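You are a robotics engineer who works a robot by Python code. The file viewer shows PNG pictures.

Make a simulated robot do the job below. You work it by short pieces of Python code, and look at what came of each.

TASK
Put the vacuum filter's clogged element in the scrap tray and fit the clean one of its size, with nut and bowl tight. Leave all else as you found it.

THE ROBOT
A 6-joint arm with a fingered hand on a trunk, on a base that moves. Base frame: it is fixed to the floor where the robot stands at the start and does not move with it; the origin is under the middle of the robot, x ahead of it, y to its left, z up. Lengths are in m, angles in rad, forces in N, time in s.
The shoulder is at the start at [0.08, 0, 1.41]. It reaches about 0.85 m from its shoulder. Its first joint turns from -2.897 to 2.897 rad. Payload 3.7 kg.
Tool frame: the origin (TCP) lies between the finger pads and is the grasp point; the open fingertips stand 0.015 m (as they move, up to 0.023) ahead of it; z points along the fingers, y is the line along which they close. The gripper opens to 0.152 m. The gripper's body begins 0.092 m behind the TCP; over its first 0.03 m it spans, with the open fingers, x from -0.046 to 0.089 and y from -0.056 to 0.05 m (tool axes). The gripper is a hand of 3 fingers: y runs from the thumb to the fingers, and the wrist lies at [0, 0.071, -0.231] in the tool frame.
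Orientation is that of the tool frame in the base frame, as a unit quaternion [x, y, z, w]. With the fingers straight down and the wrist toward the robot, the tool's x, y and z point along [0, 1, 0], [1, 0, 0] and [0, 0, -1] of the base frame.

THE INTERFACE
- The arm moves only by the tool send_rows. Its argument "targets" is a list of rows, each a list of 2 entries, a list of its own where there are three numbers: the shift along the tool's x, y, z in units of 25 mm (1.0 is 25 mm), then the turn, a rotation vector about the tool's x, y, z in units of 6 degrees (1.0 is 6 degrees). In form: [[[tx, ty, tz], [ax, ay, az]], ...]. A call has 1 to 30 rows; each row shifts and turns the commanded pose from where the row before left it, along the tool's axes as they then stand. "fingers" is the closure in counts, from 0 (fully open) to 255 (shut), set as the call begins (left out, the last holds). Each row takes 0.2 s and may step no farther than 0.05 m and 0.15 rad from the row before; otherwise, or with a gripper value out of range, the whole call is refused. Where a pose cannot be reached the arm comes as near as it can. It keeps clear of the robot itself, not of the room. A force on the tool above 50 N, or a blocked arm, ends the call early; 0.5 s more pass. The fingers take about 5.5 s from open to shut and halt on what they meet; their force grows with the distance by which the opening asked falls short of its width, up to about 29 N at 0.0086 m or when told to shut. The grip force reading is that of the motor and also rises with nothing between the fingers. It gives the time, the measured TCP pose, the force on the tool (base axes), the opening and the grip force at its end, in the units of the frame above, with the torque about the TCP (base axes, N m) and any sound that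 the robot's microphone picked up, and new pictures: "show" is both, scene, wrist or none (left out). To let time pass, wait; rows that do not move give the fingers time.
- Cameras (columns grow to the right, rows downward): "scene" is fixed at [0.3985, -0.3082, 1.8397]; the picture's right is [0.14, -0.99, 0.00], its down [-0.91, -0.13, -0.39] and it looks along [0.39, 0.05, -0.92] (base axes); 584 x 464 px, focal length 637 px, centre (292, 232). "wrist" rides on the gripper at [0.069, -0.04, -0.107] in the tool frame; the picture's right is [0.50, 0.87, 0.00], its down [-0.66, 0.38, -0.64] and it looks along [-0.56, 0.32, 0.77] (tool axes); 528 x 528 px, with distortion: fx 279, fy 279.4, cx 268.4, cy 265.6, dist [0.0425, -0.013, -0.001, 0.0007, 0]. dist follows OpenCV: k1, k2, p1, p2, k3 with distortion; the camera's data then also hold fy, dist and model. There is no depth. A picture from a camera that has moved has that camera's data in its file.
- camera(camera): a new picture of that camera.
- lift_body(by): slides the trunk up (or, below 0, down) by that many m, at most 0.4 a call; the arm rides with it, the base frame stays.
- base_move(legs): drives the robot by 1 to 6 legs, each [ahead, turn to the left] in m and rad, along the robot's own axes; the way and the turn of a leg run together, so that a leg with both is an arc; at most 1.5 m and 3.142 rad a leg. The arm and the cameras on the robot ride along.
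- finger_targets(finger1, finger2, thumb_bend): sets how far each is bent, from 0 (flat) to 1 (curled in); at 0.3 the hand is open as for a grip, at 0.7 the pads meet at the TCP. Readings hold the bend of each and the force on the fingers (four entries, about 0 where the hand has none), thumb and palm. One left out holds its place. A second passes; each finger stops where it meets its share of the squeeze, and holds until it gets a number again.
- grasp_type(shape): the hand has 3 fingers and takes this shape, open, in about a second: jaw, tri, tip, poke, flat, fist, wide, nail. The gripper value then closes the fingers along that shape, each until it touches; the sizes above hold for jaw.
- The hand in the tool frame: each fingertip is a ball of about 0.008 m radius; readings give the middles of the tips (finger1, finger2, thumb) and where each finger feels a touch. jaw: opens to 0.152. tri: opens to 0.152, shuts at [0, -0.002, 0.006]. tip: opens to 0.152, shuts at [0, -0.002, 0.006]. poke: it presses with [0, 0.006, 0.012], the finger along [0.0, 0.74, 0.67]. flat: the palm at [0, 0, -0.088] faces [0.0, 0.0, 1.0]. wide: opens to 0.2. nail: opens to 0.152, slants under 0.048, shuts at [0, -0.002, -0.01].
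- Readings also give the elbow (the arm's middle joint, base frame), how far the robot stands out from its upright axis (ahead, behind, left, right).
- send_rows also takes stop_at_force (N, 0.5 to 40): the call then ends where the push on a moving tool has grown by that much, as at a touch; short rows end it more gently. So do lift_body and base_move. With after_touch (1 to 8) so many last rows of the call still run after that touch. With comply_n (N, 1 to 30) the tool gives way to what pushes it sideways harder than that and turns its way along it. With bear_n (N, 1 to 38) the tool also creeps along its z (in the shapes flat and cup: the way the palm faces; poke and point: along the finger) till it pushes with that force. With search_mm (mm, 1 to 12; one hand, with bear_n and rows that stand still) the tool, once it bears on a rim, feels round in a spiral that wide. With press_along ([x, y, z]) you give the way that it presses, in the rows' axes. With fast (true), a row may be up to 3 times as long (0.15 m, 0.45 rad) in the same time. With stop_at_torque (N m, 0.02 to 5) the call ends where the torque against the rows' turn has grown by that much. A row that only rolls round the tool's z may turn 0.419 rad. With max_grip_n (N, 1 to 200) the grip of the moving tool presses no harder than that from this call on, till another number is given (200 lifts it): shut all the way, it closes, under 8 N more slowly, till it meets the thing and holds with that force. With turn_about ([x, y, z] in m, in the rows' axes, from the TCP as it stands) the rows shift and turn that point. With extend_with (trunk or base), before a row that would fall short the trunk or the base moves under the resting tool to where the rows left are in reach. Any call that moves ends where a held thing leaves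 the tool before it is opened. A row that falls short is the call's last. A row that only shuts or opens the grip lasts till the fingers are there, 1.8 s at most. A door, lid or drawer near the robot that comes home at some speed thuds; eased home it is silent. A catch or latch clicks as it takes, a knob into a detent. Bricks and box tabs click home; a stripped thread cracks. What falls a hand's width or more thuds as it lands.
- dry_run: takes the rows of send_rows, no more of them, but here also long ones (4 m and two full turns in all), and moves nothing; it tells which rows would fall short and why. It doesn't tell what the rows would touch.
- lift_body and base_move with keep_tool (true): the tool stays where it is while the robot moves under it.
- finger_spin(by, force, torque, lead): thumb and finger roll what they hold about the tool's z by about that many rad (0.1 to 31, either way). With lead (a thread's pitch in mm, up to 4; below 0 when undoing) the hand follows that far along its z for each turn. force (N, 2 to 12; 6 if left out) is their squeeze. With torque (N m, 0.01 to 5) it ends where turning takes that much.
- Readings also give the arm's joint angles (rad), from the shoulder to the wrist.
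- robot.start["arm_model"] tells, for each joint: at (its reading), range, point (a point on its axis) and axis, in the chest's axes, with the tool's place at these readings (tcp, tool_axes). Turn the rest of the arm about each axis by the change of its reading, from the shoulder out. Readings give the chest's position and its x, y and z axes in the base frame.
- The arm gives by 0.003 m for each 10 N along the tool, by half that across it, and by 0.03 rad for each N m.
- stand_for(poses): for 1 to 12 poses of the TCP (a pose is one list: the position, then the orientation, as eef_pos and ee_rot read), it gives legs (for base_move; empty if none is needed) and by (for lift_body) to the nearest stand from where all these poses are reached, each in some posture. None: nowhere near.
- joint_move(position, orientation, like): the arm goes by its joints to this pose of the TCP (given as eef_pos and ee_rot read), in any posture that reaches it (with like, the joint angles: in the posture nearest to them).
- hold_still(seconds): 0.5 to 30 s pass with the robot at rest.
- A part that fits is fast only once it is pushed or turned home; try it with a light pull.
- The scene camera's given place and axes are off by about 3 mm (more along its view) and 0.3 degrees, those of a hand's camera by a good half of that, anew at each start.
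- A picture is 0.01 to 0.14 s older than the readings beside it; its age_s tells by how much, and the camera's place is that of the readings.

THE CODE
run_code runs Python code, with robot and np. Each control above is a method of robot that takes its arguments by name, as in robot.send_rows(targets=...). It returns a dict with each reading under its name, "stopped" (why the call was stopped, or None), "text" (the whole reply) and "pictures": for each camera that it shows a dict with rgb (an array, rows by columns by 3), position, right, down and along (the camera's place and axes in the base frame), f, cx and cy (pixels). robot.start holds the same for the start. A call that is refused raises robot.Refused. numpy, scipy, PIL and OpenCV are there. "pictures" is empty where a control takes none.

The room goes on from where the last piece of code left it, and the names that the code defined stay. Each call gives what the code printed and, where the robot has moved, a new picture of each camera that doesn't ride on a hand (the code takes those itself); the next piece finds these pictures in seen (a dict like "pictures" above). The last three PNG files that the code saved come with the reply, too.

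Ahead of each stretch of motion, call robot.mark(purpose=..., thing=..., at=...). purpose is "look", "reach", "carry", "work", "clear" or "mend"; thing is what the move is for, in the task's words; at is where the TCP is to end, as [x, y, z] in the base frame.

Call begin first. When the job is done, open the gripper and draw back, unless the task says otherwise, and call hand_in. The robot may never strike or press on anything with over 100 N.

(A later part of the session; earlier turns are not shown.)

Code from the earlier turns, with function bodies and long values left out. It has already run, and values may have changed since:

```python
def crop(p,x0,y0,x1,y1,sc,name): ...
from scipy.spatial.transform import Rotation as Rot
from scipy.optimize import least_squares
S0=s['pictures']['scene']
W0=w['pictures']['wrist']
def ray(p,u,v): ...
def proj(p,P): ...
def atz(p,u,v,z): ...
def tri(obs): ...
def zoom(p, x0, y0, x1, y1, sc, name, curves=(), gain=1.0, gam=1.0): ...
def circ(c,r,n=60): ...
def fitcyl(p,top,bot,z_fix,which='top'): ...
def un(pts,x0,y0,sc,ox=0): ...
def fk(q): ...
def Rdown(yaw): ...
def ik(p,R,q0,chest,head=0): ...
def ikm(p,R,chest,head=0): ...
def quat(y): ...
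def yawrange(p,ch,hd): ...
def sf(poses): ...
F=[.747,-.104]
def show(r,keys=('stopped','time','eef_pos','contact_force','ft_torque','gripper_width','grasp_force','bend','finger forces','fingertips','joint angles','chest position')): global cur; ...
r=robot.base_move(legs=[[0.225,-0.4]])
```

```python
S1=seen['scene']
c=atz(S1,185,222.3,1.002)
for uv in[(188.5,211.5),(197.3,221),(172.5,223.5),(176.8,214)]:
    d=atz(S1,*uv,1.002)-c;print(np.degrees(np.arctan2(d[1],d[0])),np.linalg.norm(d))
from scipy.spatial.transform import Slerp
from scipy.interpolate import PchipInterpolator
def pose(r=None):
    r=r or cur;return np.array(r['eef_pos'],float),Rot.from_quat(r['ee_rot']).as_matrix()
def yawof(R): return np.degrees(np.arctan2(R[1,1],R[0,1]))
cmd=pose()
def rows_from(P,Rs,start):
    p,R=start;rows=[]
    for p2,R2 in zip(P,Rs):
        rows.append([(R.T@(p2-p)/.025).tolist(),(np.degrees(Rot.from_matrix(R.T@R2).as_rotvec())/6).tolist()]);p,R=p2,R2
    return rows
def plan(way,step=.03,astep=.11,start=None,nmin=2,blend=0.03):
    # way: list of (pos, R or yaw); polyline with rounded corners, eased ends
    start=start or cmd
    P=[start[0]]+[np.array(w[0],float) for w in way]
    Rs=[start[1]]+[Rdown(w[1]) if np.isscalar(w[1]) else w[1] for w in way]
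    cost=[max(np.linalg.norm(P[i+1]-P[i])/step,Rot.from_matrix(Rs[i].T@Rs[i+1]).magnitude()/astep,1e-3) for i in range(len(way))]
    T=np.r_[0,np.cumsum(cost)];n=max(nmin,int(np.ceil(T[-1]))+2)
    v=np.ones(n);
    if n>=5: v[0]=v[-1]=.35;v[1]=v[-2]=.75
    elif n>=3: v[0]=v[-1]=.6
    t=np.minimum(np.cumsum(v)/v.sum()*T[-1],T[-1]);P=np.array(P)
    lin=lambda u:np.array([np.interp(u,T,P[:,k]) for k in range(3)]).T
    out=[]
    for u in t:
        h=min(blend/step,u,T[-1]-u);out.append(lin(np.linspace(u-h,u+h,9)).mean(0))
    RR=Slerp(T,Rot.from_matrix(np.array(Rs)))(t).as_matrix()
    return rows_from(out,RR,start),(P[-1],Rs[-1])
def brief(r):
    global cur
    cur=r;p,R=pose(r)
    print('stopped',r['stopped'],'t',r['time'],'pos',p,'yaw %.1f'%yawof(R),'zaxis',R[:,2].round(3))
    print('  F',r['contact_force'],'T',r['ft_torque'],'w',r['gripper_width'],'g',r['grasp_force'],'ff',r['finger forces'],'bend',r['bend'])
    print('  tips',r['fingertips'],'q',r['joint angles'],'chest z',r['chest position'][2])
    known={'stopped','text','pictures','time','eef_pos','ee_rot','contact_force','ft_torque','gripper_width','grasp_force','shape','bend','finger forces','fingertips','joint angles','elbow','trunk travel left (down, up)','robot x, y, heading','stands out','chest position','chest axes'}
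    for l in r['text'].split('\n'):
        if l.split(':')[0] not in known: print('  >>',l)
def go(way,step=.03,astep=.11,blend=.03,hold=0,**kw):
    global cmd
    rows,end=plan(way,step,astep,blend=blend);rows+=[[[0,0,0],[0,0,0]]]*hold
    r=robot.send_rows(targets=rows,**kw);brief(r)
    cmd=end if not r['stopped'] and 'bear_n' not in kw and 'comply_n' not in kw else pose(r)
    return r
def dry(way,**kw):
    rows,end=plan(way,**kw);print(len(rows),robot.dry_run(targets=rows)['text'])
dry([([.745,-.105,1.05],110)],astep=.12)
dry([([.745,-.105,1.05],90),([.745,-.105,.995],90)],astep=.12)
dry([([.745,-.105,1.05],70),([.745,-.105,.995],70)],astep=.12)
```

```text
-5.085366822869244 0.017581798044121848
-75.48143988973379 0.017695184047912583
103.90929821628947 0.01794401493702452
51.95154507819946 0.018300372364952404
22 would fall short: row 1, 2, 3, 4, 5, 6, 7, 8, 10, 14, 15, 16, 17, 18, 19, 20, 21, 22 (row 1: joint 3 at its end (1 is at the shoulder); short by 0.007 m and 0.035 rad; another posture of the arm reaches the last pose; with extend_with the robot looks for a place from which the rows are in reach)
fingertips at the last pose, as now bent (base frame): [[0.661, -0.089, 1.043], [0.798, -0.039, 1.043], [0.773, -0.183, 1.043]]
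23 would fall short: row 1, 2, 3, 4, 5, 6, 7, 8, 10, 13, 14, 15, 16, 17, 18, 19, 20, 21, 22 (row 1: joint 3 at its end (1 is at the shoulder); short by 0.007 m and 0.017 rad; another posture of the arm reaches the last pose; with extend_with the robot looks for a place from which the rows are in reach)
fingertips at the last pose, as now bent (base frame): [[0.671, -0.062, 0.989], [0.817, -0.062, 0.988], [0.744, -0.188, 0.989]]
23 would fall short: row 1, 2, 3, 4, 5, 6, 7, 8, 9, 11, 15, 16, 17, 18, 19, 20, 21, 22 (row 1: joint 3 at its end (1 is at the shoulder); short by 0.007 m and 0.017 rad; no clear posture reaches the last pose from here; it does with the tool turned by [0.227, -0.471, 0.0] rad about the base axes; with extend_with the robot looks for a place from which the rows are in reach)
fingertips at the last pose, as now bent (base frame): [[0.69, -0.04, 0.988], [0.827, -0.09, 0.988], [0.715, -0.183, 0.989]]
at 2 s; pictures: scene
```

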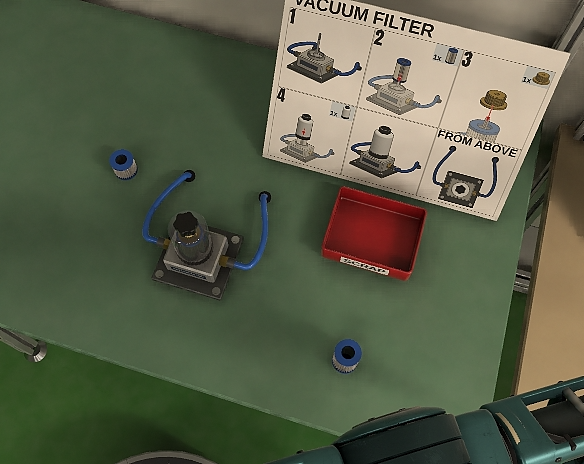

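```python
CH=np.array([.2159,-.0463,1.47]);HD=-.4095
def iky(p,y,z=None):
    ch=CH.copy()
    if z: ch[2]=z
    return ik(p,Rdown(y),[0,.8,0,.9,-.6,-1.5,-np.radians(y)],ch,HD)
for z in(1.09,1.06,1.04,1.02,.995,.97):
    print(z,[(y,round(iky(F+[z],y)[0][5],2),round(iky(F+[z],y)[1],3)) for y in(60,70,80,90,100,110)])
print([(y,iky(F+[.995],y)[0].round(2)) for y in(150,160,170)])
qg,e=iky([.745,-.105,1.05],105);print(qg,e)
qa=np.array(cur['joint angles']);Rc=Rot.from_euler('z',HD).as_matrix()
for t in np.linspace(0,1,11):
    p,R,pts=fk(qa+(qg-qa)*t);print((Rc@p+CH).round(3),(Rc@R)[:,2].round(2),(Rc@pts[3]+CH).round(3))
```

```text
1.09 [(60, np.float64(-2.01), np.float64(0.069)), (70, np.float64(-2.01), np.float64(0.059)), (80, np.float64(-2.01), np.float64(0.037)), (90, np.float64(-2.01), np.float64(0.014)), (100, np.float64(-1.98), np.float64(0.0)), (110, np.float64(-1.9), np.float64(0.0))]
1.06 [(60, np.float64(-2.01), np.float64(0.056)), (70, np.float64(-2.01), np.float64(0.041)), (80, np.float64(-2.01), np.float64(0.02)), (90, np.float64(-1.99), np.float64(0.0)), (100, np.float64(-1.91), np.float64(0.0)), (110, np.float64(-1.83), np.float64(0.0))]
1.04 [(60, np.float64(-2.01), np.float64(0.044)), (70, np.float64(-2.01), np.float64(0.028)), (80, np.float64(-2.01), np.float64(0.007)), (90, np.float64(-1.95), np.float64(0.0)), (100, np.float64(-1.86), np.float64(0.0)), (110, np.float64(-1.78), np.float64(0.0))]
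1.02 [(60, np.float64(-2.01), np.float64(0.032)), (70, np.float64(-2.01), np.float64(0.016)), (80, np.float64(-1.99), np.float64(0.0)), (90, np.float64(-1.9), np.float64(0.0)), (100, np.float64(-1.81), np.float64(0.0)), (110, np.float64(-1.73), np.float64(0.0))]
0.995 [(60, np.float64(-2.01), np.float64(0.015)), (70, np.float64(-2.0), np.float64(0.0)), (80, np.float64(-1.92), np.float64(0.0)), (90, np.float64(-1.84), np.float64(0.0)), (100, np.float64(-1.75), np.float64(0.0)), (110, np.float64(-1.66), np.float64(0.0))]
0.97 [(60, np.float64(-2.0), np.float64(0.0)), (70, np.float64(-1.93), np.float64(0.0)), (80, np.float64(-1.85), np.float64(0.0)), (90, np.float64(-1.77), np.float64(0.0)), (100, np.float64(-1.68), np.float64(0.0)), (110, np.float64(-1.59), np.float64(0.0))]
[(150, array([-0.43,  0.32,  0.  ,  1.64, -0.35, -1.36, -2.63])), (160, array([-0.4 ,  0.31,  0.  ,  1.67, -0.23, -1.31, -2.81])), (170, array([-0.38,  0.3 ,  0.  ,  1.68, -0.1 , -1.28, -3.  ]))]
[-0.5036  0.4938  0.      1.5756 -0.7189 -1.8466 -2.022 ] 3.9388537450314516e-08
[ 0.465 -0.592  1.122] [-0.  0. -1.] [ 0.427 -0.389  1.43 ]
[ 0.534 -0.573  1.108] [ 0.04  0.   -1.  ] [ 0.463 -0.366  1.401]
[ 0.598 -0.541  1.095] [ 0.06  0.02 -1.  ] [ 0.493 -0.336  1.372]
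[ 0.653 -0.499  1.083] [ 0.08  0.03 -1.  ] [ 0.516 -0.302  1.345]
[ 0.699 -0.448  1.073] [ 0.08  0.05 -1.  ] [ 0.533 -0.265  1.318]
[ 0.735 -0.392  1.065] [ 0.07  0.06 -1.  ] [ 0.542 -0.226  1.292]
[ 0.758 -0.332  1.058] [ 0.06  0.07 -1.  ] [ 0.544 -0.187  1.267]
[ 0.771 -0.271  1.053] [ 0.04  0.07 -1.  ] [ 0.538 -0.15   1.245]
[ 0.772 -0.211  1.05 ] [ 0.02  0.06 -1.  ] [ 0.525 -0.115  1.223]
[ 0.763 -0.155  1.049] [ 0.01  0.03 -1.  ] [ 0.505 -0.085  1.204]
[ 0.745 -0.105  1.05 ] [-0. -0. -1.] [ 0.481 -0.06   1.186]
at 2 s; pictures: none, as the robot has not moved
```

```python
robot.mark(purpose='reach',thing='bowl of the vacuum filter',at=[0.745,-0.105,1.05])
r=robot.lift_body(by=0.06);brief(r)
r=robot.joint_move(position=[.745,-.105,1.05],orientation=quat(105),like=qg.tolist());brief(r)
cmd=(np.array([.745,-.105,1.05]),Rdown(105))
def wcam():
    r=robot.camera(camera='wrist');p=r['pictures']['wrist'];p['tcp']=pose(cur);return p
W1=wcam();zoom(W1,0,0,528,528,2,'a.png')
```

```text
stopped None t 3.5 pos [ 0.4625 -0.5901  1.1212] yaw -23.5 zaxis [ 0.001  0.003 -1.   ]
  F [0.0, 0.9, -0.5] T [0.01, -0.01, 0.0] w 0.1516 g 0.0 ff [0.0, 0.0, 0.1, 0.0, 0.0, 0.0] bend [0.3, 0.3, 0.3]
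  tips [[0.0734, 0.0415, 0.0054], [-0.073, 0.0421, 0.0064], [-0.0003, -0.0842, 0.0064]] q [0.745, 1.349, 0.0, 0.059, -0.482, -1.92, -0.792] chest z 1.4708
stopped None t 6.5 pos [ 0.7444 -0.104   1.0491] yaw 105.1 zaxis [ 0.002 -0.002 -1.   ]
  F [-0.3, 0.1, -0.8] T [0.01, 0.03, -0.01] w 0.1516 g 0.1 ff [0.1, 0.0, 0.0, 0.0, 0.0, 0.1] bend [0.3, 0.3, 0.3]
  tips [[0.0734, 0.0415, 0.0054], [-0.073, 0.0421, 0.0064], [-0.0003, -0.0842, 0.0064]] q [-0.501, 0.494, 0.0, 1.571, -0.717, -1.838, -2.019] chest z 1.4703
at 6 s; pictures: scene, a.png
```

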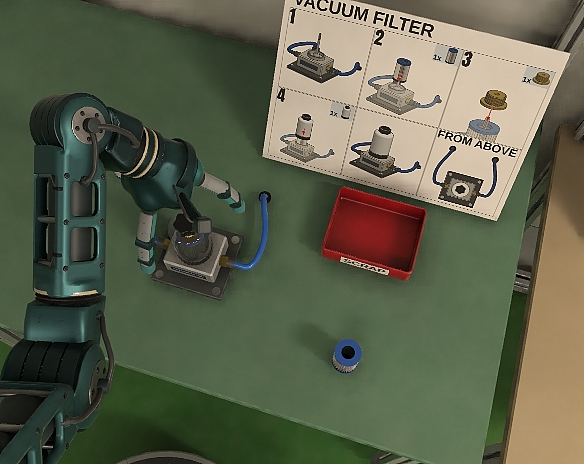

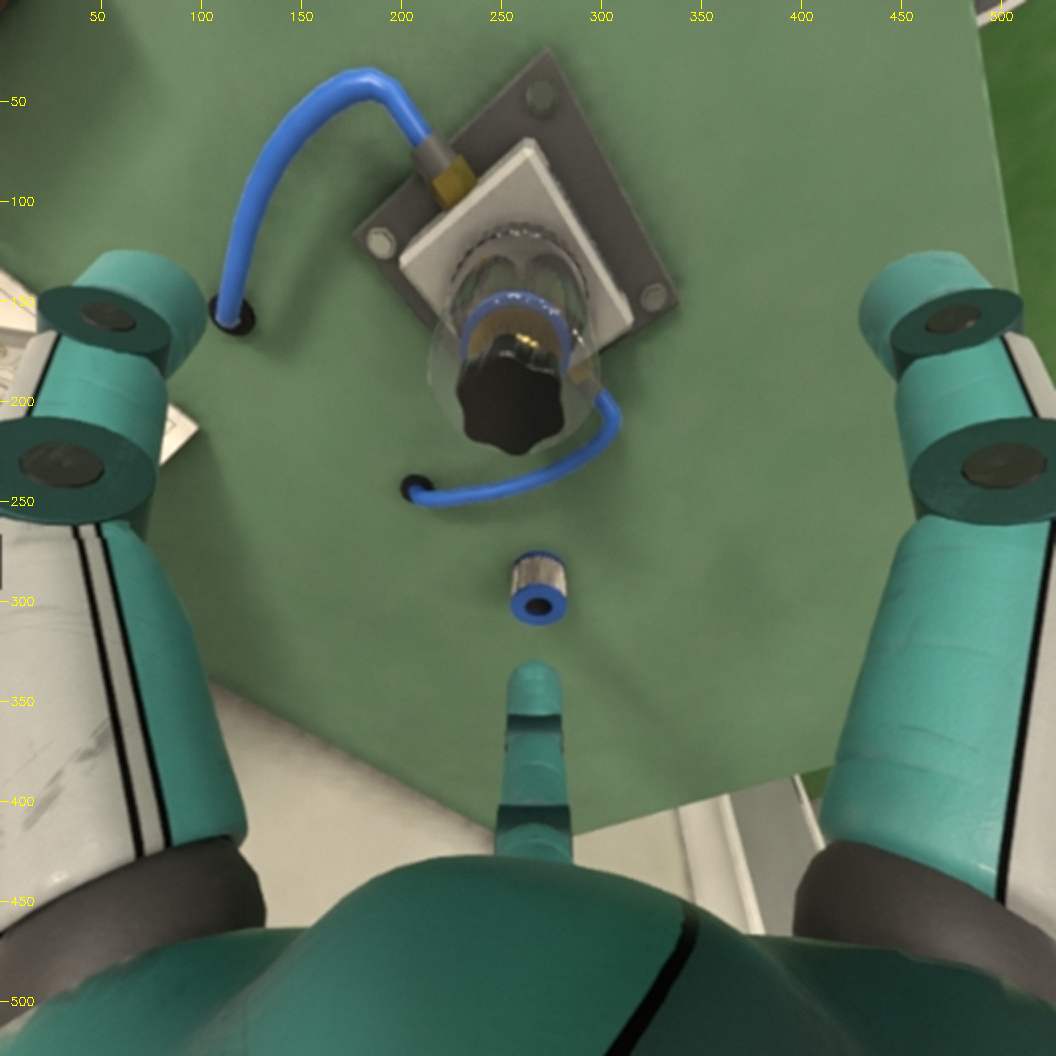

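```python
zoom(W1,195,100,325,240,8,'a.png',gam=.6)
zoom(W1,165,15,350,180,6,'b.png',gam=.8)
zoom(W1,190,225,300,320,9,'c.png',gam=.8)
```

```text
at 6 s; pictures: a.png, b.png, c.png
```

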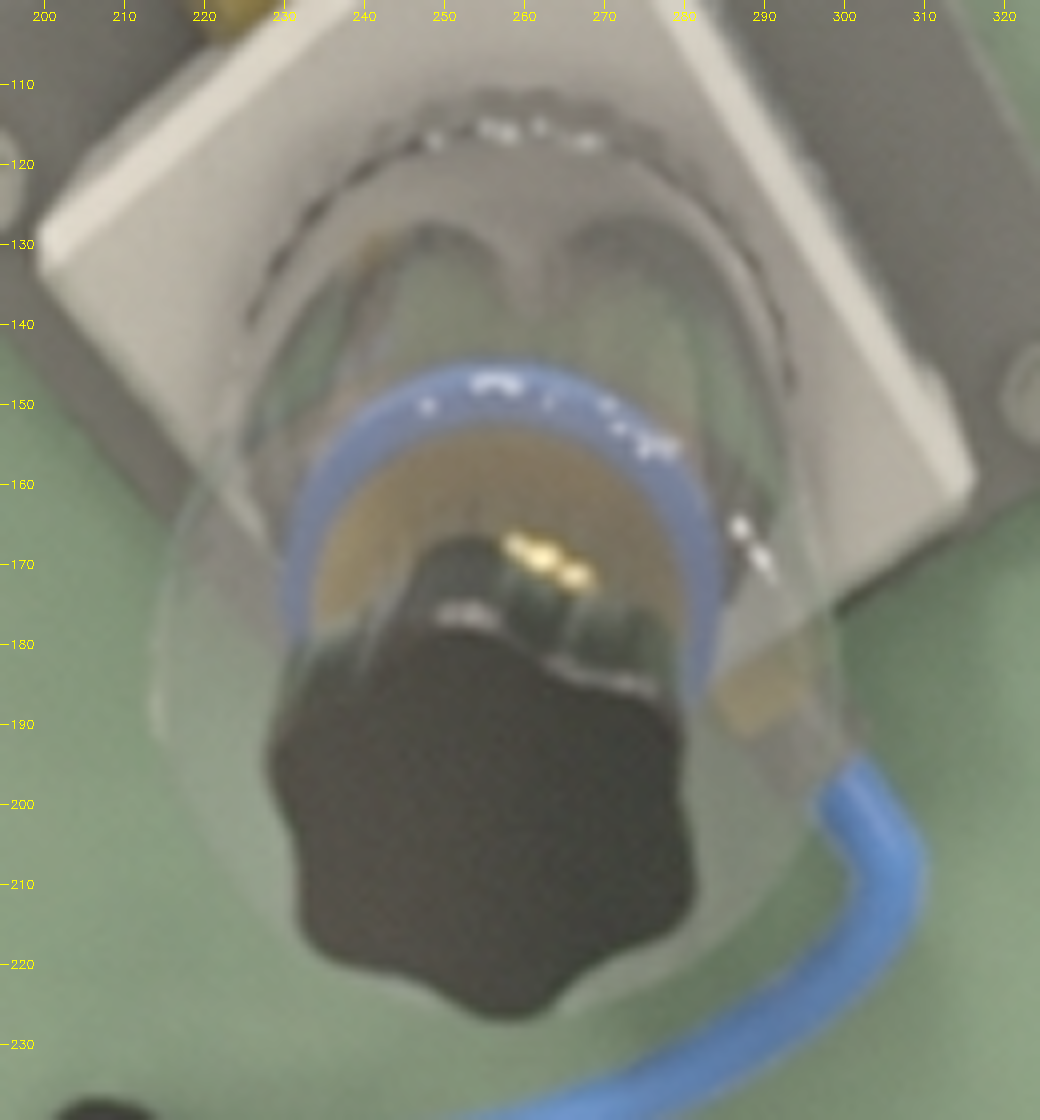

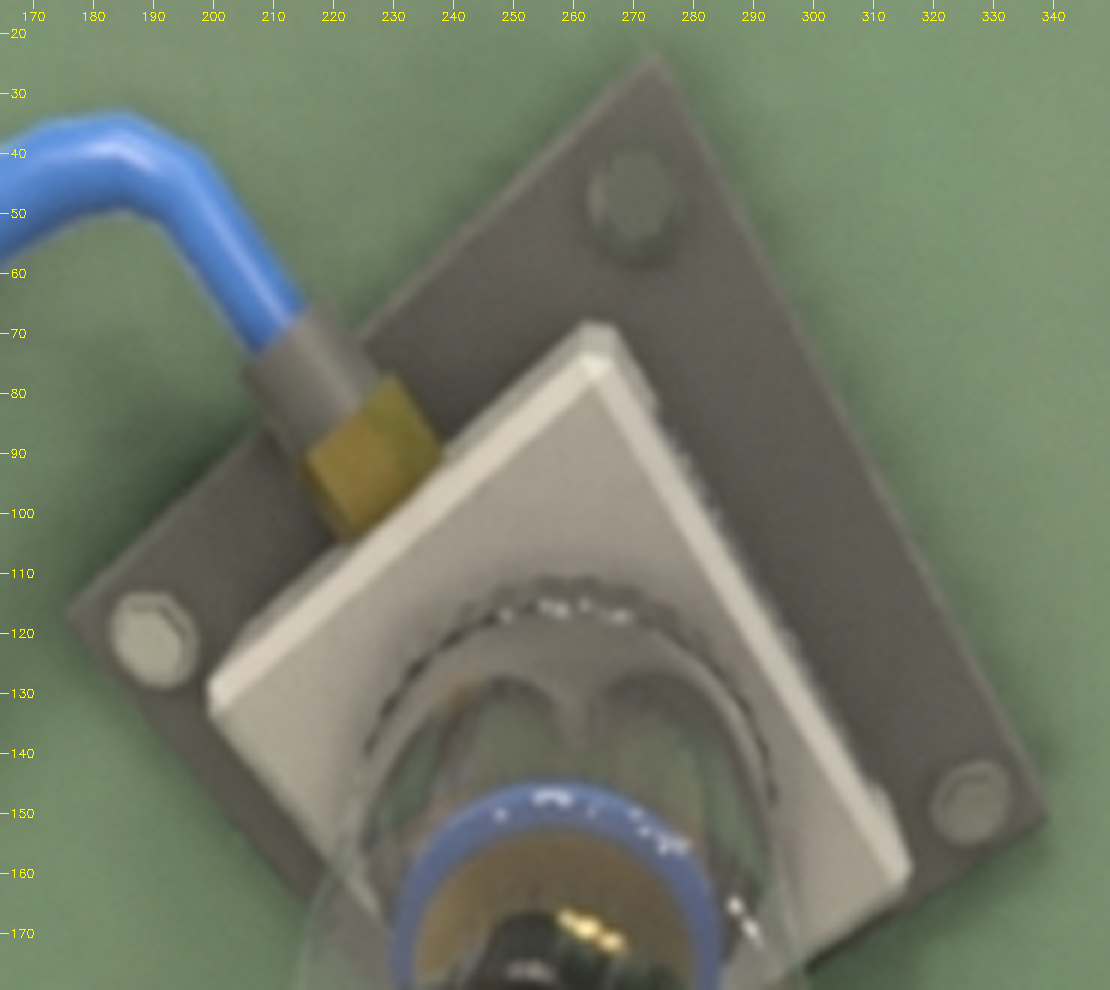

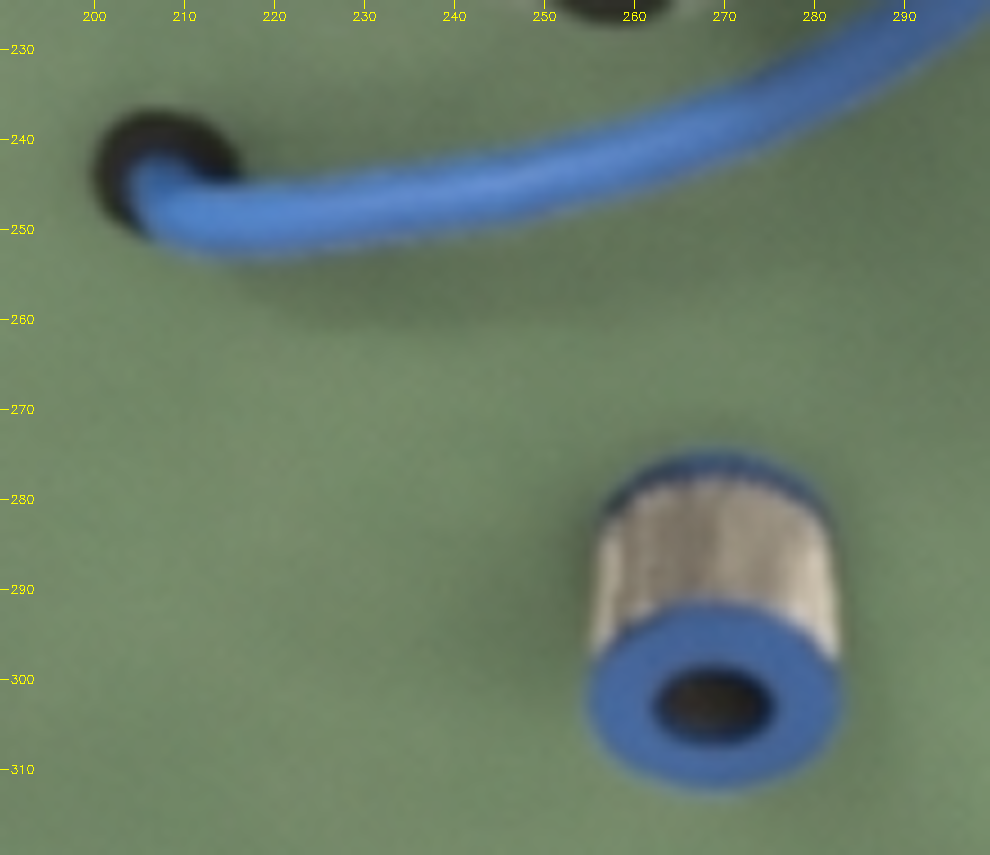

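```python
PAR=dict(ax=.747,ay=-.104,th=np.radians(-9.3),bx=.046,by=.049,zb=.866,zt=.857,kx=.03,ky=.04,zk=.899,zknob=1.002,rknob=.018,pk=np.radians(-11),ze=.96,re=.02,rfl=.0165,zfl=.962,
 nx=.612,ny=-.364,nh=.058,fx=.891,fy=.052,fh=.038,g1x=.89,g1y=-.06,g2x=.87,g2y=-.197,px=.056,py=.059,zp=.863)
for k in('s','w'):
    for i in range(6): PAR[k+str(i)]=0.
def corr(p,P=None):
    P=P or PAR;k='w' if 'dist' in p else 's'
    M=np.c_[p['right'],p['down'],p['along']];d=np.array([P[k+str(i)] for i in range(6)])
    M2=M@Rot.from_rotvec(d[3:]).as_matrix();q=dict(p);q['position']=np.array(p['position'])+M@d[:3];q['right'],q['down'],q['along']=M2.T;return q
def loc(P,x,y,z): c,s_=np.cos(P['th']),np.sin(P['th']);return np.array([P['ax']+c*x-s_*y,P['ay']+s_*x+c*y,z])
FE={'bFL':lambda P:loc(P,-P['bx'],P['by'],P['zb']),'bFR':lambda P:loc(P,-P['bx'],-P['by'],P['zb']),'bBR':lambda P:loc(P,P['bx'],-P['by'],P['zb']),'bBL':lambda P:loc(P,P['bx'],P['by'],P['zb']),
'kFL':lambda P:loc(P,-P['kx'],P['ky'],P['zk']),'kFR':lambda P:loc(P,-P['kx'],-P['ky'],P['zk']),'kBR':lambda P:loc(P,P['kx'],-P['ky'],P['zk']),'kBL':lambda P:loc(P,P['kx'],P['ky'],P['zk']),
'pFL':lambda P:loc(P,-P['px'],P['py'],P['zp']),'pFR':lambda P:loc(P,-P['px'],-P['py'],P['zp']),'pBR':lambda P:loc(P,P['px'],-P['py'],P['zp']),'pBL':lambda P:loc(P,P['px'],P['py'],P['zp']),
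'ntop':lambda P:np.array([P['nx'],P['ny'],P['zt']+P['nh']]),'ftop':lambda P:np.array([P['fx'],P['fy'],P['zt']+P['fh']]),
'g1':lambda P:np.array([P['g1x'],P['g1y'],P['zt']+.002]),'g2':lambda P:np.array([P['g2x'],P['g2y'],P['zt']+.002])}
for i in range(6): FE['L%d'%i]=(lambda i:lambda P:np.array([P['ax']+P['rknob']*np.cos(P['pk']+i*np.pi/3),P['ay']+P['rknob']*np.sin(P['pk']+i*np.pi/3),P['zknob']]))(i)
CI={'etop':lambda P:(P['ax'],P['ay'],P['ze'],P['re']),'fl':lambda P:(P['ax'],P['ay'],P['zfl'],P['rfl']),
'nt':lambda P:(P['nx'],P['ny'],P['zt']+P['nh'],P['re']),'nb':lambda P:(P['nx'],P['ny'],P['zt'],P['re']),
'ft':lambda P:(P['fx'],P['fy'],P['zt']+P['fh'],P['re']),'fb':lambda P:(P['fx'],P['fy'],P['zt'],P['re'])}
OBS=[]
OBS.append((S0,dict(bFL=(158.8,273.5),bFR=(215.7,290.5),bBR=(235,239.3),kFL=(163.5,260.3),kFR=(210.7,274.6),kBR=(225.2,237),ntop=(347.7,352),ftop=(120.6,159),L0=(188.5,211.5),L5=(197.3,221),L2=(172.5,223.5),L1=(176.8,214),g1=(188.7,175.3),g2=(264.5,196.7),pFL=(151,277.5),pFR=(220,298.8)),
 dict(nt=un([(365,122),(558,315),(176,310),(230,180),(500,180)],322,330,14),nb=un([(135,440),(180,550),(250,602),(330,617)],322,330,14),ft=un([(1000,124),(828,285),(1163,260),(880,170),(1120,165)],100,140,14,700),fb=un([(1236,400),(1205,500),(1140,552),(1060,568),(980,552)],100,140,14,700))))
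OBS.append((W0,dict(ntop=(431.8,202.3)),dict(nt=un([(325,610),(370,730),(500,774),(620,750),(720,695)],380,150,11),nb=un([(122,370),(160,260),(230,182),(320,132),(410,117)],380,150,11))))
u1=lambda x,y:un([(x,y)],195,100,8)[0];u2=lambda x,y:un([(x,y)],165,15,6)[0];u3=lambda x,y:un([(x,y)],190,225,9)[0]
OBS.append((W1,dict(bFR=u2(633,200),bBR=u2(153,640),bFL=u2(971,803),kFR=u2(595,366),kBR=u2(215,697),kFL=u2(905,868),pFR=u2(654,55),pFL=u2(1050,815),pBR=u2(67,612),ftop=u3(714,705),g1=u3(168,175),g2=(116,158),
 L4=u1(463,620),L3=u1(665,700),L2=u1(690,910),L1=u1(512,1022),L0=u1(312,945),L5=u1(270,740)),
 dict(etop=un([(495,365),(280,590),(722,580),(340,440),(660,435)],195,100,8),fl=un([(495,424),(313,600),(683,590),(370,478),(630,478)],195,100,8),ft=un([(586,700),(843,700),(714,791),(714,604),(630,768),(800,768)],190,225,9),fb=un([(714,452),(640,472),(790,472)],190,225,9))))
EXTRA=[]
def solve():
    ks=list(PAR);x0=np.array([PAR[k] for k in ks])
    def f(x,verbose=False):
        P=dict(zip(ks,x));o=[]
        for p,pts,cs in OBS:
            q=corr(p,P);sg=(.9 if 'dist' in p else .5)*p.get('sg',1);n0=len(o)
            for k,uv in pts.items(): o+=list((proj(q,FE[k](P))[0]-uv)/sg)
            for k,L in cs.items():
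                cx,cy,z,rr=CI[k](P)
                for uv in L:
                    X=atz(q,*uv,z);o.append((np.hypot(X[0]-cx,X[1]-cy)-rr)/np.linalg.norm(X-q['position'])*p['f']/sg)
            if verbose: print('rms',np.sqrt(np.mean(np.square(o[n0:]))).round(2),'max',np.abs(o[n0:]).max().round(1))
        for k,a,b in(('s',.003,.004),('w',.0015,.0025)):
            o+=[P[k+str(i)]/(a*(1.5 if i==2 else 1) if i<3 else b) for i in range(6)]
        for e in EXTRA:o+=list(e(P))
        return np.r_[o,(x-x0)/1.]
    o=least_squares(f,x0,x_scale=.001,loss='soft_l1',f_scale=1.5);f(o.x,True)
    sd=np.sqrt(np.diag(np.linalg.inv(o.jac.T@o.jac)))
    PAR.update(dict(zip(ks,o.x)));print(', '.join('%s=%.4f(%.1f)'%(k,v,e*1000) for k,v,e in zip(ks,o.x,sd)))
solve()
```

```text
rms 0.67 max 3.4
rms 0.51 max 1.4
rms 0.57 max 2.0
ax=0.7503(1.6), ay=-0.1097(0.9), th=-0.1623(4.1), bx=0.0466(0.5), by=0.0488(0.5), zb=0.8633(3.6), zt=0.8493(3.7), kx=0.0337(0.4), ky=0.0396(0.4), zk=0.8963(3.5), zknob=1.0018(2.7), rknob=0.0172(0.3), pk=-0.1660(13.8), ze=0.9595(3.6), re=0.0204(0.2), rfl=0.0167(0.5), zfl=0.9624(3.6), nx=0.6167(1.3), ny=-0.3675(1.3), nh=0.0606(1.4), fx=0.8974(2.6), fy=0.0494(1.7), fh=0.0379(1.1), g1x=0.9010(2.8), g1y=-0.0627(1.4), g2x=0.8789(2.7), g2y=-0.2005(1.2), px=0.0565(0.6), py=0.0593(0.6), zp=0.8601(3.7), s0=0.0027(2.5), s1=-0.0024(2.4), s2=0.0009(3.6), s3=-0.0009(2.4), s4=0.0037(2.4), s5=-0.0034(2.8), w0=0.0003(1.1), w1=-0.0005(1.2), w2=-0.0005(1.8), w3=-0.0015(2.3), w4=-0.0007(2.0), w5=0.0005(2.1)
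at 6 s; pictures: none, as the robot has not moved
```

```python
def cnt(w): return int(round(255*(1-w/.152)))
A=np.array([PAR['ax'],PAR['ay']])
robot.mark(purpose='reach',thing='bowl of the vacuum filter',at=[*A,1.008])
r=robot.grasp_type(shape='tip');brief(r)
r=go([([*A,1.024],84)],step=.012,astep=.06,fingers=cnt(.056),hold=4)
W2=wcam();zoom(W2,0,0,528,528,2,'a.png')
zoom(corr(W2),185,110,345,270,6,'b.png',gam=.6,curves=[circ([*A,PAR['zknob']],PAR['rknob']),circ([*A,PAR['ze']],PAR['re'])])
```

```text
stopped None t 7.4 pos [ 0.7448 -0.1042  1.0493] yaw 104.8 zaxis [ 0.004  0.001 -1.   ]
  F [0.0, -1.0, 0.4] T [0.0, -0.02, -0.02] w 0.1516 g 0.1 ff [0.0, 0.0, 0.0, 0.0, 0.0, 0.1] bend [0.3, 0.3, 0.3]
  tips [[0.0734, 0.0415, 0.0054], [-0.073, 0.0421, 0.0064], [-0.0003, -0.0842, 0.0064]] q [-0.499, 0.496, 0.0, 1.569, -0.716, -1.84, -2.019] chest z 1.4703
stopped None t 10.0 pos [ 0.7496 -0.1107  1.0237] yaw 83.9 zaxis [ 0.     0.002 -1.   ]
  F [-0.4, 0.5, 0.4] T [-0.02, -0.02, 0.01] w 0.056 g 0.1 ff [0.0, 0.1, 0.0, 0.1, 0.1, 0.0] bend [0.55, 0.55, 0.55]
  tips [[0.0311, 0.0184, 0.0068], [-0.0313, 0.0175, 0.0062], [-0.0003, -0.0359, 0.0061]] q [-0.487, 0.565, 0.0, 1.344, -0.745, -1.943, -1.658] chest z 1.4703
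  >> mean force: [0.0, -0.1, 0.21]
  >> joints allow a turn about the tool's z of: [0.0, -1.396]
at 10 s; pictures: scene, a.png, b.png
```

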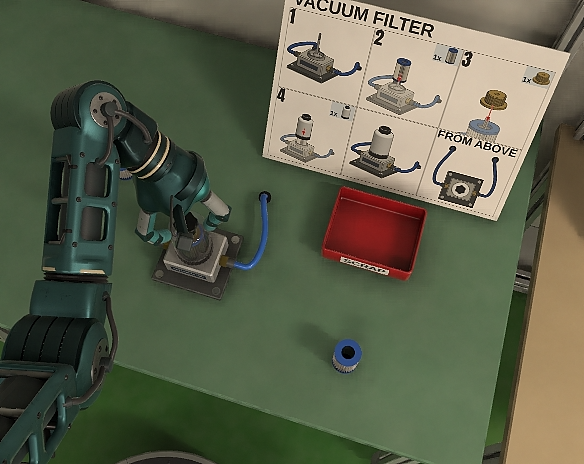

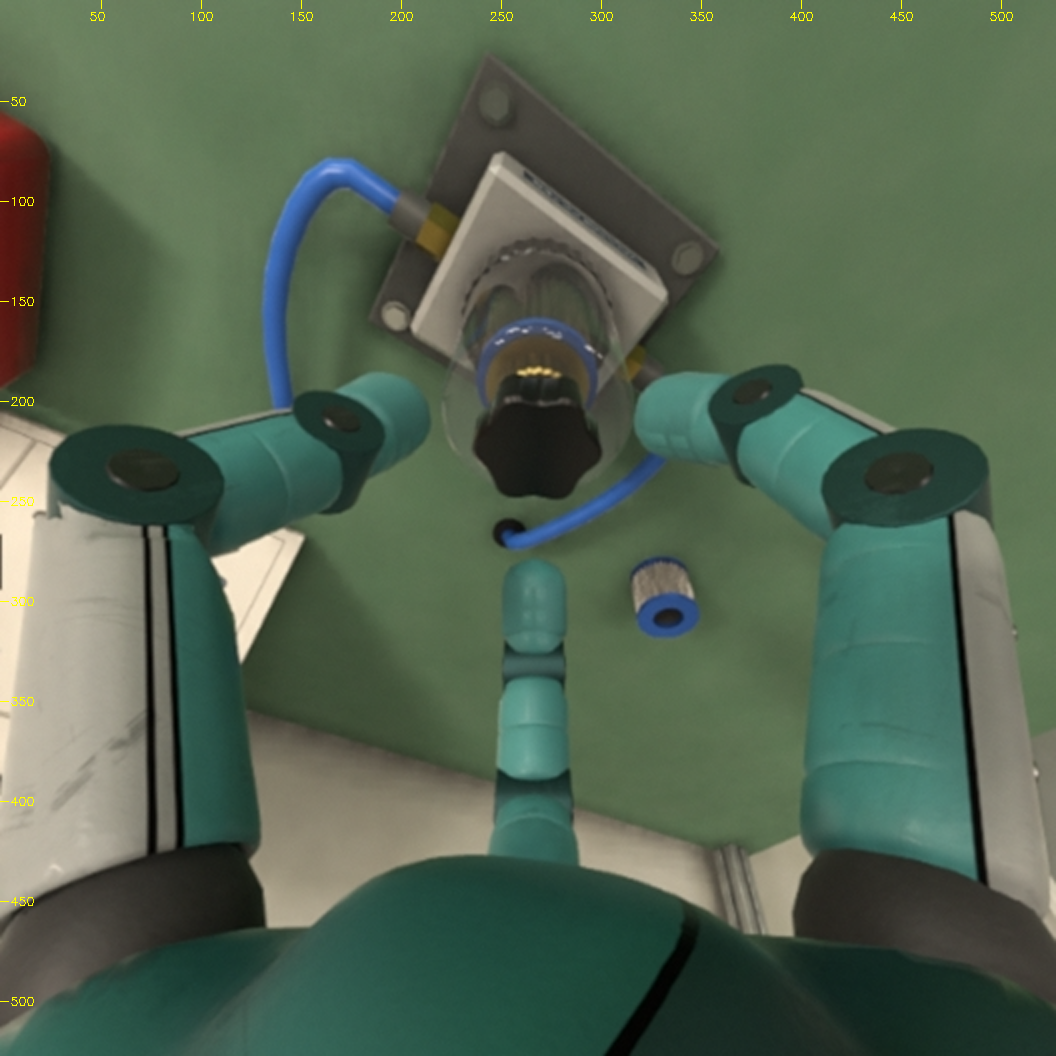

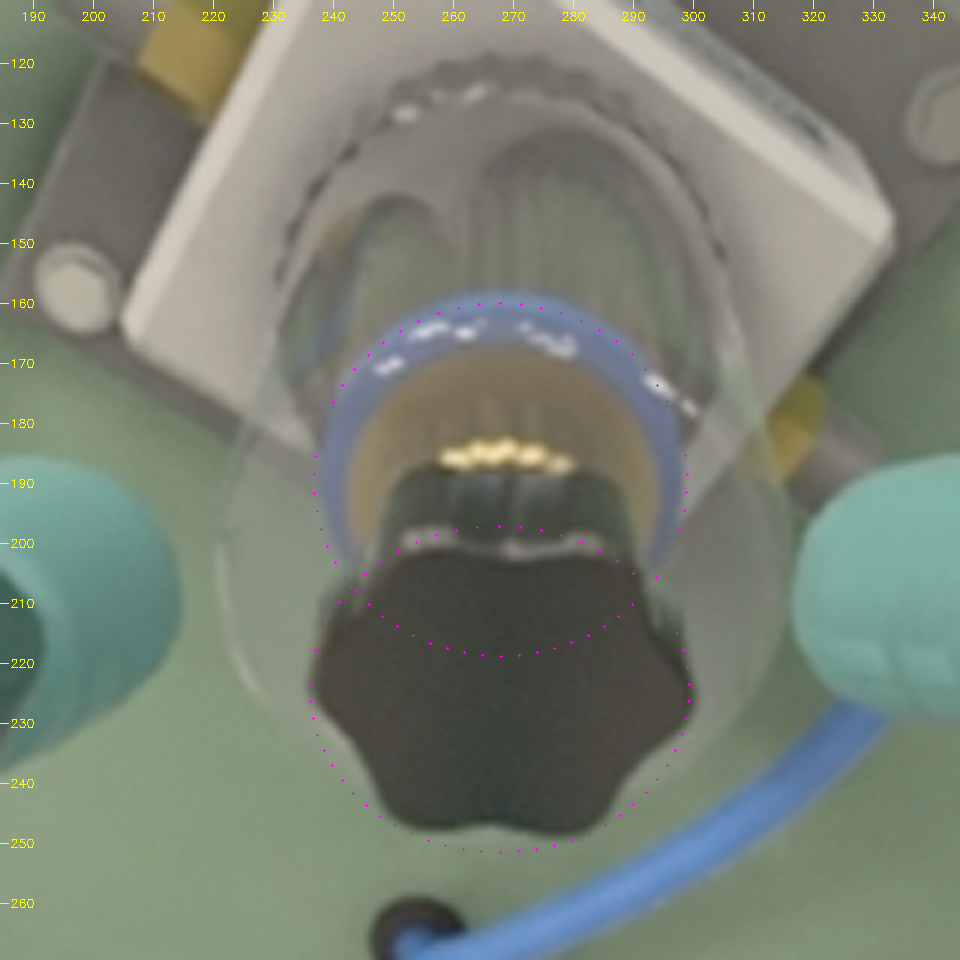

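```python
u1=lambda x,y:un([(x,y)],185,110,6)[0];u0=lambda x,y:un([(x,y)],0,0,2)[0]
OBS.append((W2,dict(bFR=u0(495,103),bBR=u1(78,292),bFL=u0(687,258),kFR=u0(499,164),kBR=u1(130,327),kFL=u1(888,230),pFR=u0(488,56),pFL=u0(721,249),pBR=u0(369,318),ftop=u0(668,617),g1=u0(509,533),
 L4=u1(418,534),L3=u1(594,542),L2=u1(697,695),L1=u1(578,836),L0=u1(412,827),L5=u1(309,680)),{}))
solve()
A=np.array([PAR['ax'],PAR['ay']])
def zon(p,uv,c,rr):
    # height at which the ray enters the vertical cylinder (c, rr)
    o,d=ray(corr(p),*uv);e=o[:2]-c;a=d[:2]@d[:2];b=e@d[:2];D=b*b-a*(e@e-rr*rr)
    return [round(o[2]+d[2]*(-b+sg*np.sqrt(max(D,0)))/a,4) for sg in(-1,1)]
print('knob foot',zon(W2,u1(418,466),A,PAR['rknob']),zon(W1,un([(468,538)],195,100,8)[0],A,PAR['rknob']))
print('bowl r',[np.linalg.norm(atz(corr(W2),*u1(*q),.983)[:2]-A) for q in[(218,560),(792,540)]])
print('collar r',[np.linalg.norm(atz(corr(W2),*u1(*q),PAR['zk'])[:2]-A) for q in[(500,55),(620,90)]])
```

```text
rms 0.73 max 3.4
rms 0.53 max 1.4
rms 0.59 max 2.1
rms 1.05 max 3.4
ax=0.7498(0.7), ay=-0.1082(0.6), th=-0.1597(3.4), bx=0.0467(0.4), by=0.0489(0.4), zb=0.8627(2.6), zt=0.8507(3.0), kx=0.0341(0.3), ky=0.0398(0.3), zk=0.8951(2.5), zknob=1.0011(2.0), rknob=0.0173(0.2), pk=-0.1583(11.3), ze=0.9591(2.9), re=0.0204(0.2), rfl=0.0167(0.5), zfl=0.9621(3.0), nx=0.6167(1.1), ny=-0.3665(0.8), nh=0.0605(1.4), fx=0.8952(1.6), fy=0.0504(1.4), fh=0.0374(1.0), g1x=0.8990(1.9), g1y=-0.0616(1.2), g2x=0.8776(1.8), g2y=-0.1988(1.0), px=0.0566(0.4), py=0.0592(0.4), zp=0.8594(2.6), s0=0.0017(2.2), s1=-0.0030(2.4), s2=0.0015(2.6), s3=-0.0015(2.5), s4=0.0032(2.2), s5=-0.0070(2.6), w0=0.0014(0.7), w1=-0.0001(1.2), w2=0.0001(1.5), w3=-0.0010(2.2), w4=0.0012(1.9), w5=-0.0011(1.9)
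knob foot [np.float64(0.9877), np.float64(0.9244)] [np.float64(0.9887), np.float64(0.9009)]
bowl r [np.float64(0.027875917782850618), np.float64(0.028637522849753544)]
collar r [np.float64(0.02795274950334518), np.float64(0.02831854659898005)]
at 10 s; pictures: none, as the robot has not moved
```

```python
A=np.array([.7501,-.1085])
Z=[[0,0,0],[0,0,0]]
r=go([([*A,1.0035],81)],step=.008,astep=.06,fingers=cnt(.044),stop_at_force=4)
r=robot.send_rows(targets=[Z,Z,Z],fingers=255,max_grip_n=25);brief(r)
W3=wcam();zoom(W3,150,120,390,340,4,'a.png',gam=.7)
```

```text
stopped None t 11.4 pos [ 0.7502 -0.1089  1.0029] yaw 80.9 zaxis [-0.002 -0.002 -1.   ]
  F [-0.1, 0.3, 0.2] T [0.0, -0.04, 0.01] w 0.0448 g 0.0 ff [0.0, 0.0, 0.1, 0.0, 0.0, 0.1] bend [0.59, 0.59, 0.58]
  tips [[0.0254, 0.0151, 0.0058], [-0.0262, 0.0151, 0.0066], [0.0004, -0.0301, 0.0061]] q [-0.487, 0.567, 0.0, 1.262, -0.728, -1.92, -1.562] chest z 1.4703
  >> joints allow a turn about the tool's z of: [0.175, -1.396]
stopped None t 13.0 pos [ 0.75   -0.1089  1.0027] yaw 81.1 zaxis [-0.    -0.002 -1.   ]
  F [-0.3, -1.4, 1.0] T [0.03, -0.04, -0.02] w 0.0307 g 17.6 ff [13.9, 16.4, 0.1, 0.0, 15.7, 0.0] bend [0.63, 0.62, 0.62]
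  tips [[0.0186, 0.0111, 0.005], [-0.0226, 0.0117, 0.0067], [0.0003, -0.0219, 0.005]] q [-0.487, 0.565, 0.0, 1.264, -0.728, -1.918, -1.562] chest z 1.4702
  >> mean force: [-0.07, -0.09, -0.03]
  >> touch: [[0.0129, 0.0091, 0.0047], [-0.0165, 0.0103, 0.0056], [-0.0005, -0.0159, 0.0055]]
  >> joints allow a turn about the tool's z of: [0.175, -1.396]
at 13 s; pictures: scene, a.png
```

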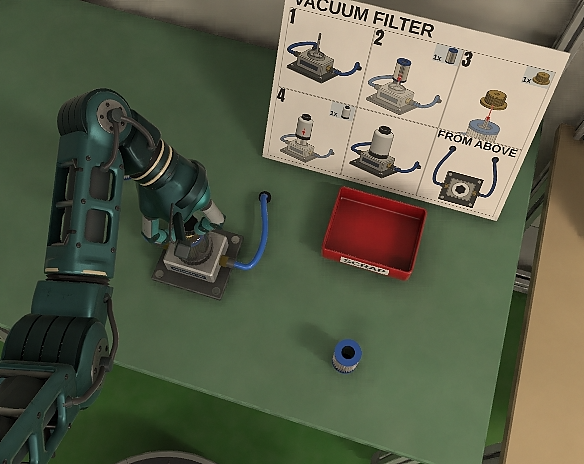

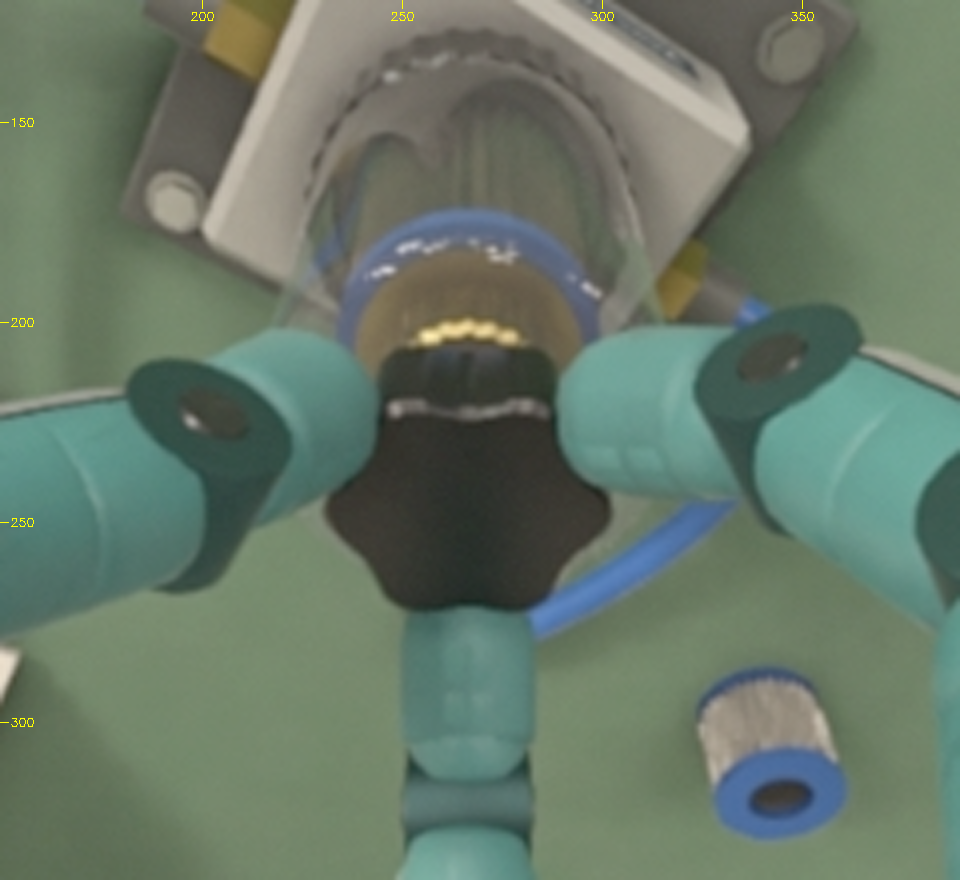

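```python
def centre(r=None):
    r=r or cur;T=np.array(r['fingertips']);M=2*(T[1:,:2]-T[0,:2]);b=(T[1:,:2]**2).sum(1)-(T[0,:2]**2).sum()
    c=np.linalg.solve(M,b);p,R=pose(r);c3=np.r_[c,T[:,2].mean()]
    return c3,np.linalg.norm(T[0,:2]-c),p+R@c3
print(centre())
cK=centre()[0]
robot.mark(purpose='work',thing='bowl of the vacuum filter',at=[.752,-.108,1.004])
r=robot.send_rows(targets=[[[0,0,0],[0,0,-.4]]]*3,turn_about=cK.tolist(),stop_at_torque=1.2);brief(r)
W4=wcam();zoom(W4,150,120,390,340,4,'a.png',gam=.7)
```

```text
(array([-0.0022,  0.001 ,  0.0056]), np.float64(0.02306386702191152), array([ 0.7523, -0.1082,  0.9971]))
stopped None t 14.5 pos [ 0.7502 -0.1091  1.0025] yaw 87.6 zaxis [ 0.  0. -1.]
  F [-0.1, 0.3, 0.2] T [0.01, -0.03, -0.41] w 0.0308 g 25.0 ff [18.8, 21.7, 0.0, 0.0, 23.7, 0.1] bend [0.64, 0.62, 0.62]
  tips [[0.0184, 0.0111, 0.0049], [-0.0213, 0.0122, 0.0063], [0.0003, -0.0219, 0.005]] q [-0.49, 0.539, 0.0, 1.312, -0.73, -1.864, -1.66] chest z 1.4702
  >> touch: [[0.0129, 0.0093, 0.0047], [-0.0172, 0.0088, 0.0063], [-0.0007, -0.0154, 0.0052]]
  >> joints allow a turn about the tool's z of: [0.175, -1.396]
at 15 s; pictures: scene, a.png
```

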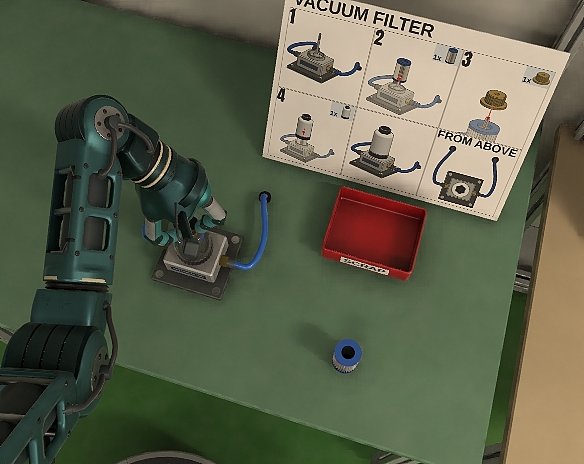

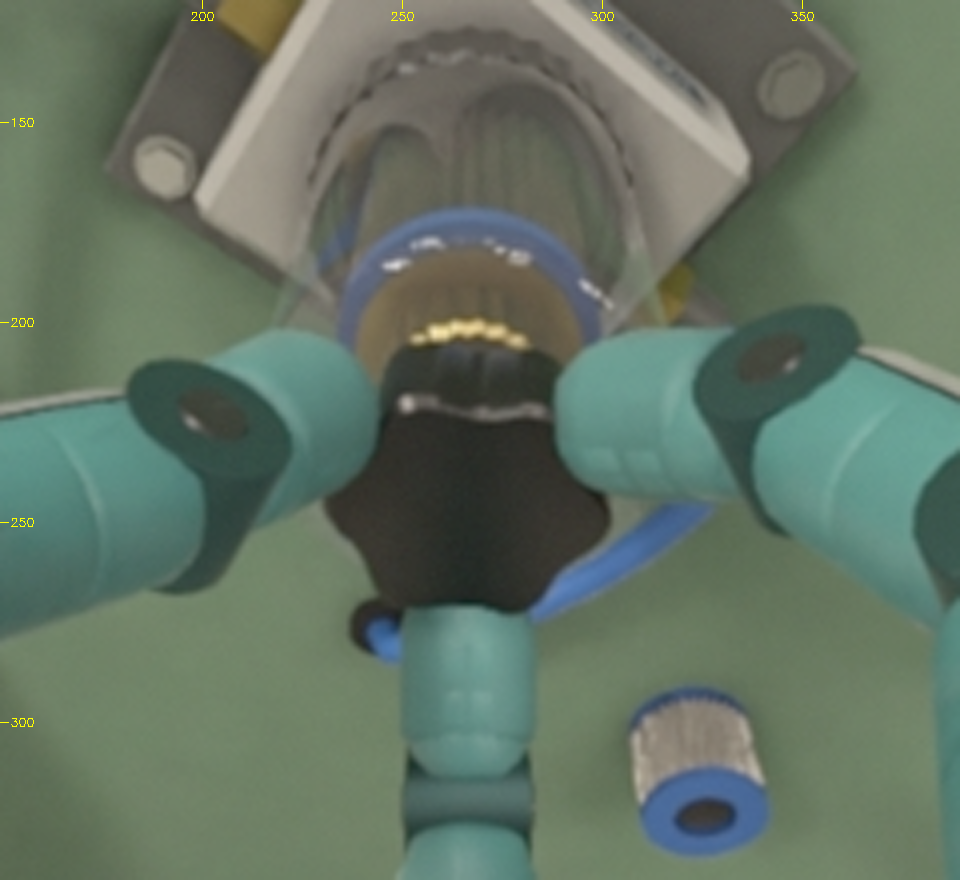

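```python
cK=centre()[0];print(cK)
r=robot.send_rows(targets=[[[0,0,0],[0,0,-.5]]]*3,turn_about=cK.tolist(),stop_at_torque=1.0);brief(r)
W5=wcam();zoom(W5,150,120,390,340,4,'a.png',gam=.7)
```

```text
[-0.0018  0.0007  0.0054]
stopped None t 15.4 pos [ 0.7505 -0.1094  1.0027] yaw 96.7 zaxis [-0.004 -0.    -1.   ]
  F [-0.8, 0.2, -2.8] T [-0.03, -0.05, -0.27] w 0.0308 g 25.4 ff [19.4, 22.2, 0.0, 0.0, 23.7, 0.0] bend [0.64, 0.62, 0.62]
  tips [[0.0184, 0.0111, 0.0049], [-0.0213, 0.0122, 0.0063], [0.0003, -0.0219, 0.005]] q [-0.49, 0.504, 0.0, 1.374, -0.717, -1.785, -1.799] chest z 1.4701
  >> touch: [[0.0137, 0.0088, 0.0054], [-0.0162, 0.0089, 0.0056], [-0.0001, -0.0156, 0.0051]]
  >> joints allow a turn about the tool's z of: [0.349, -1.222]
at 15 s; pictures: scene, a.png
```

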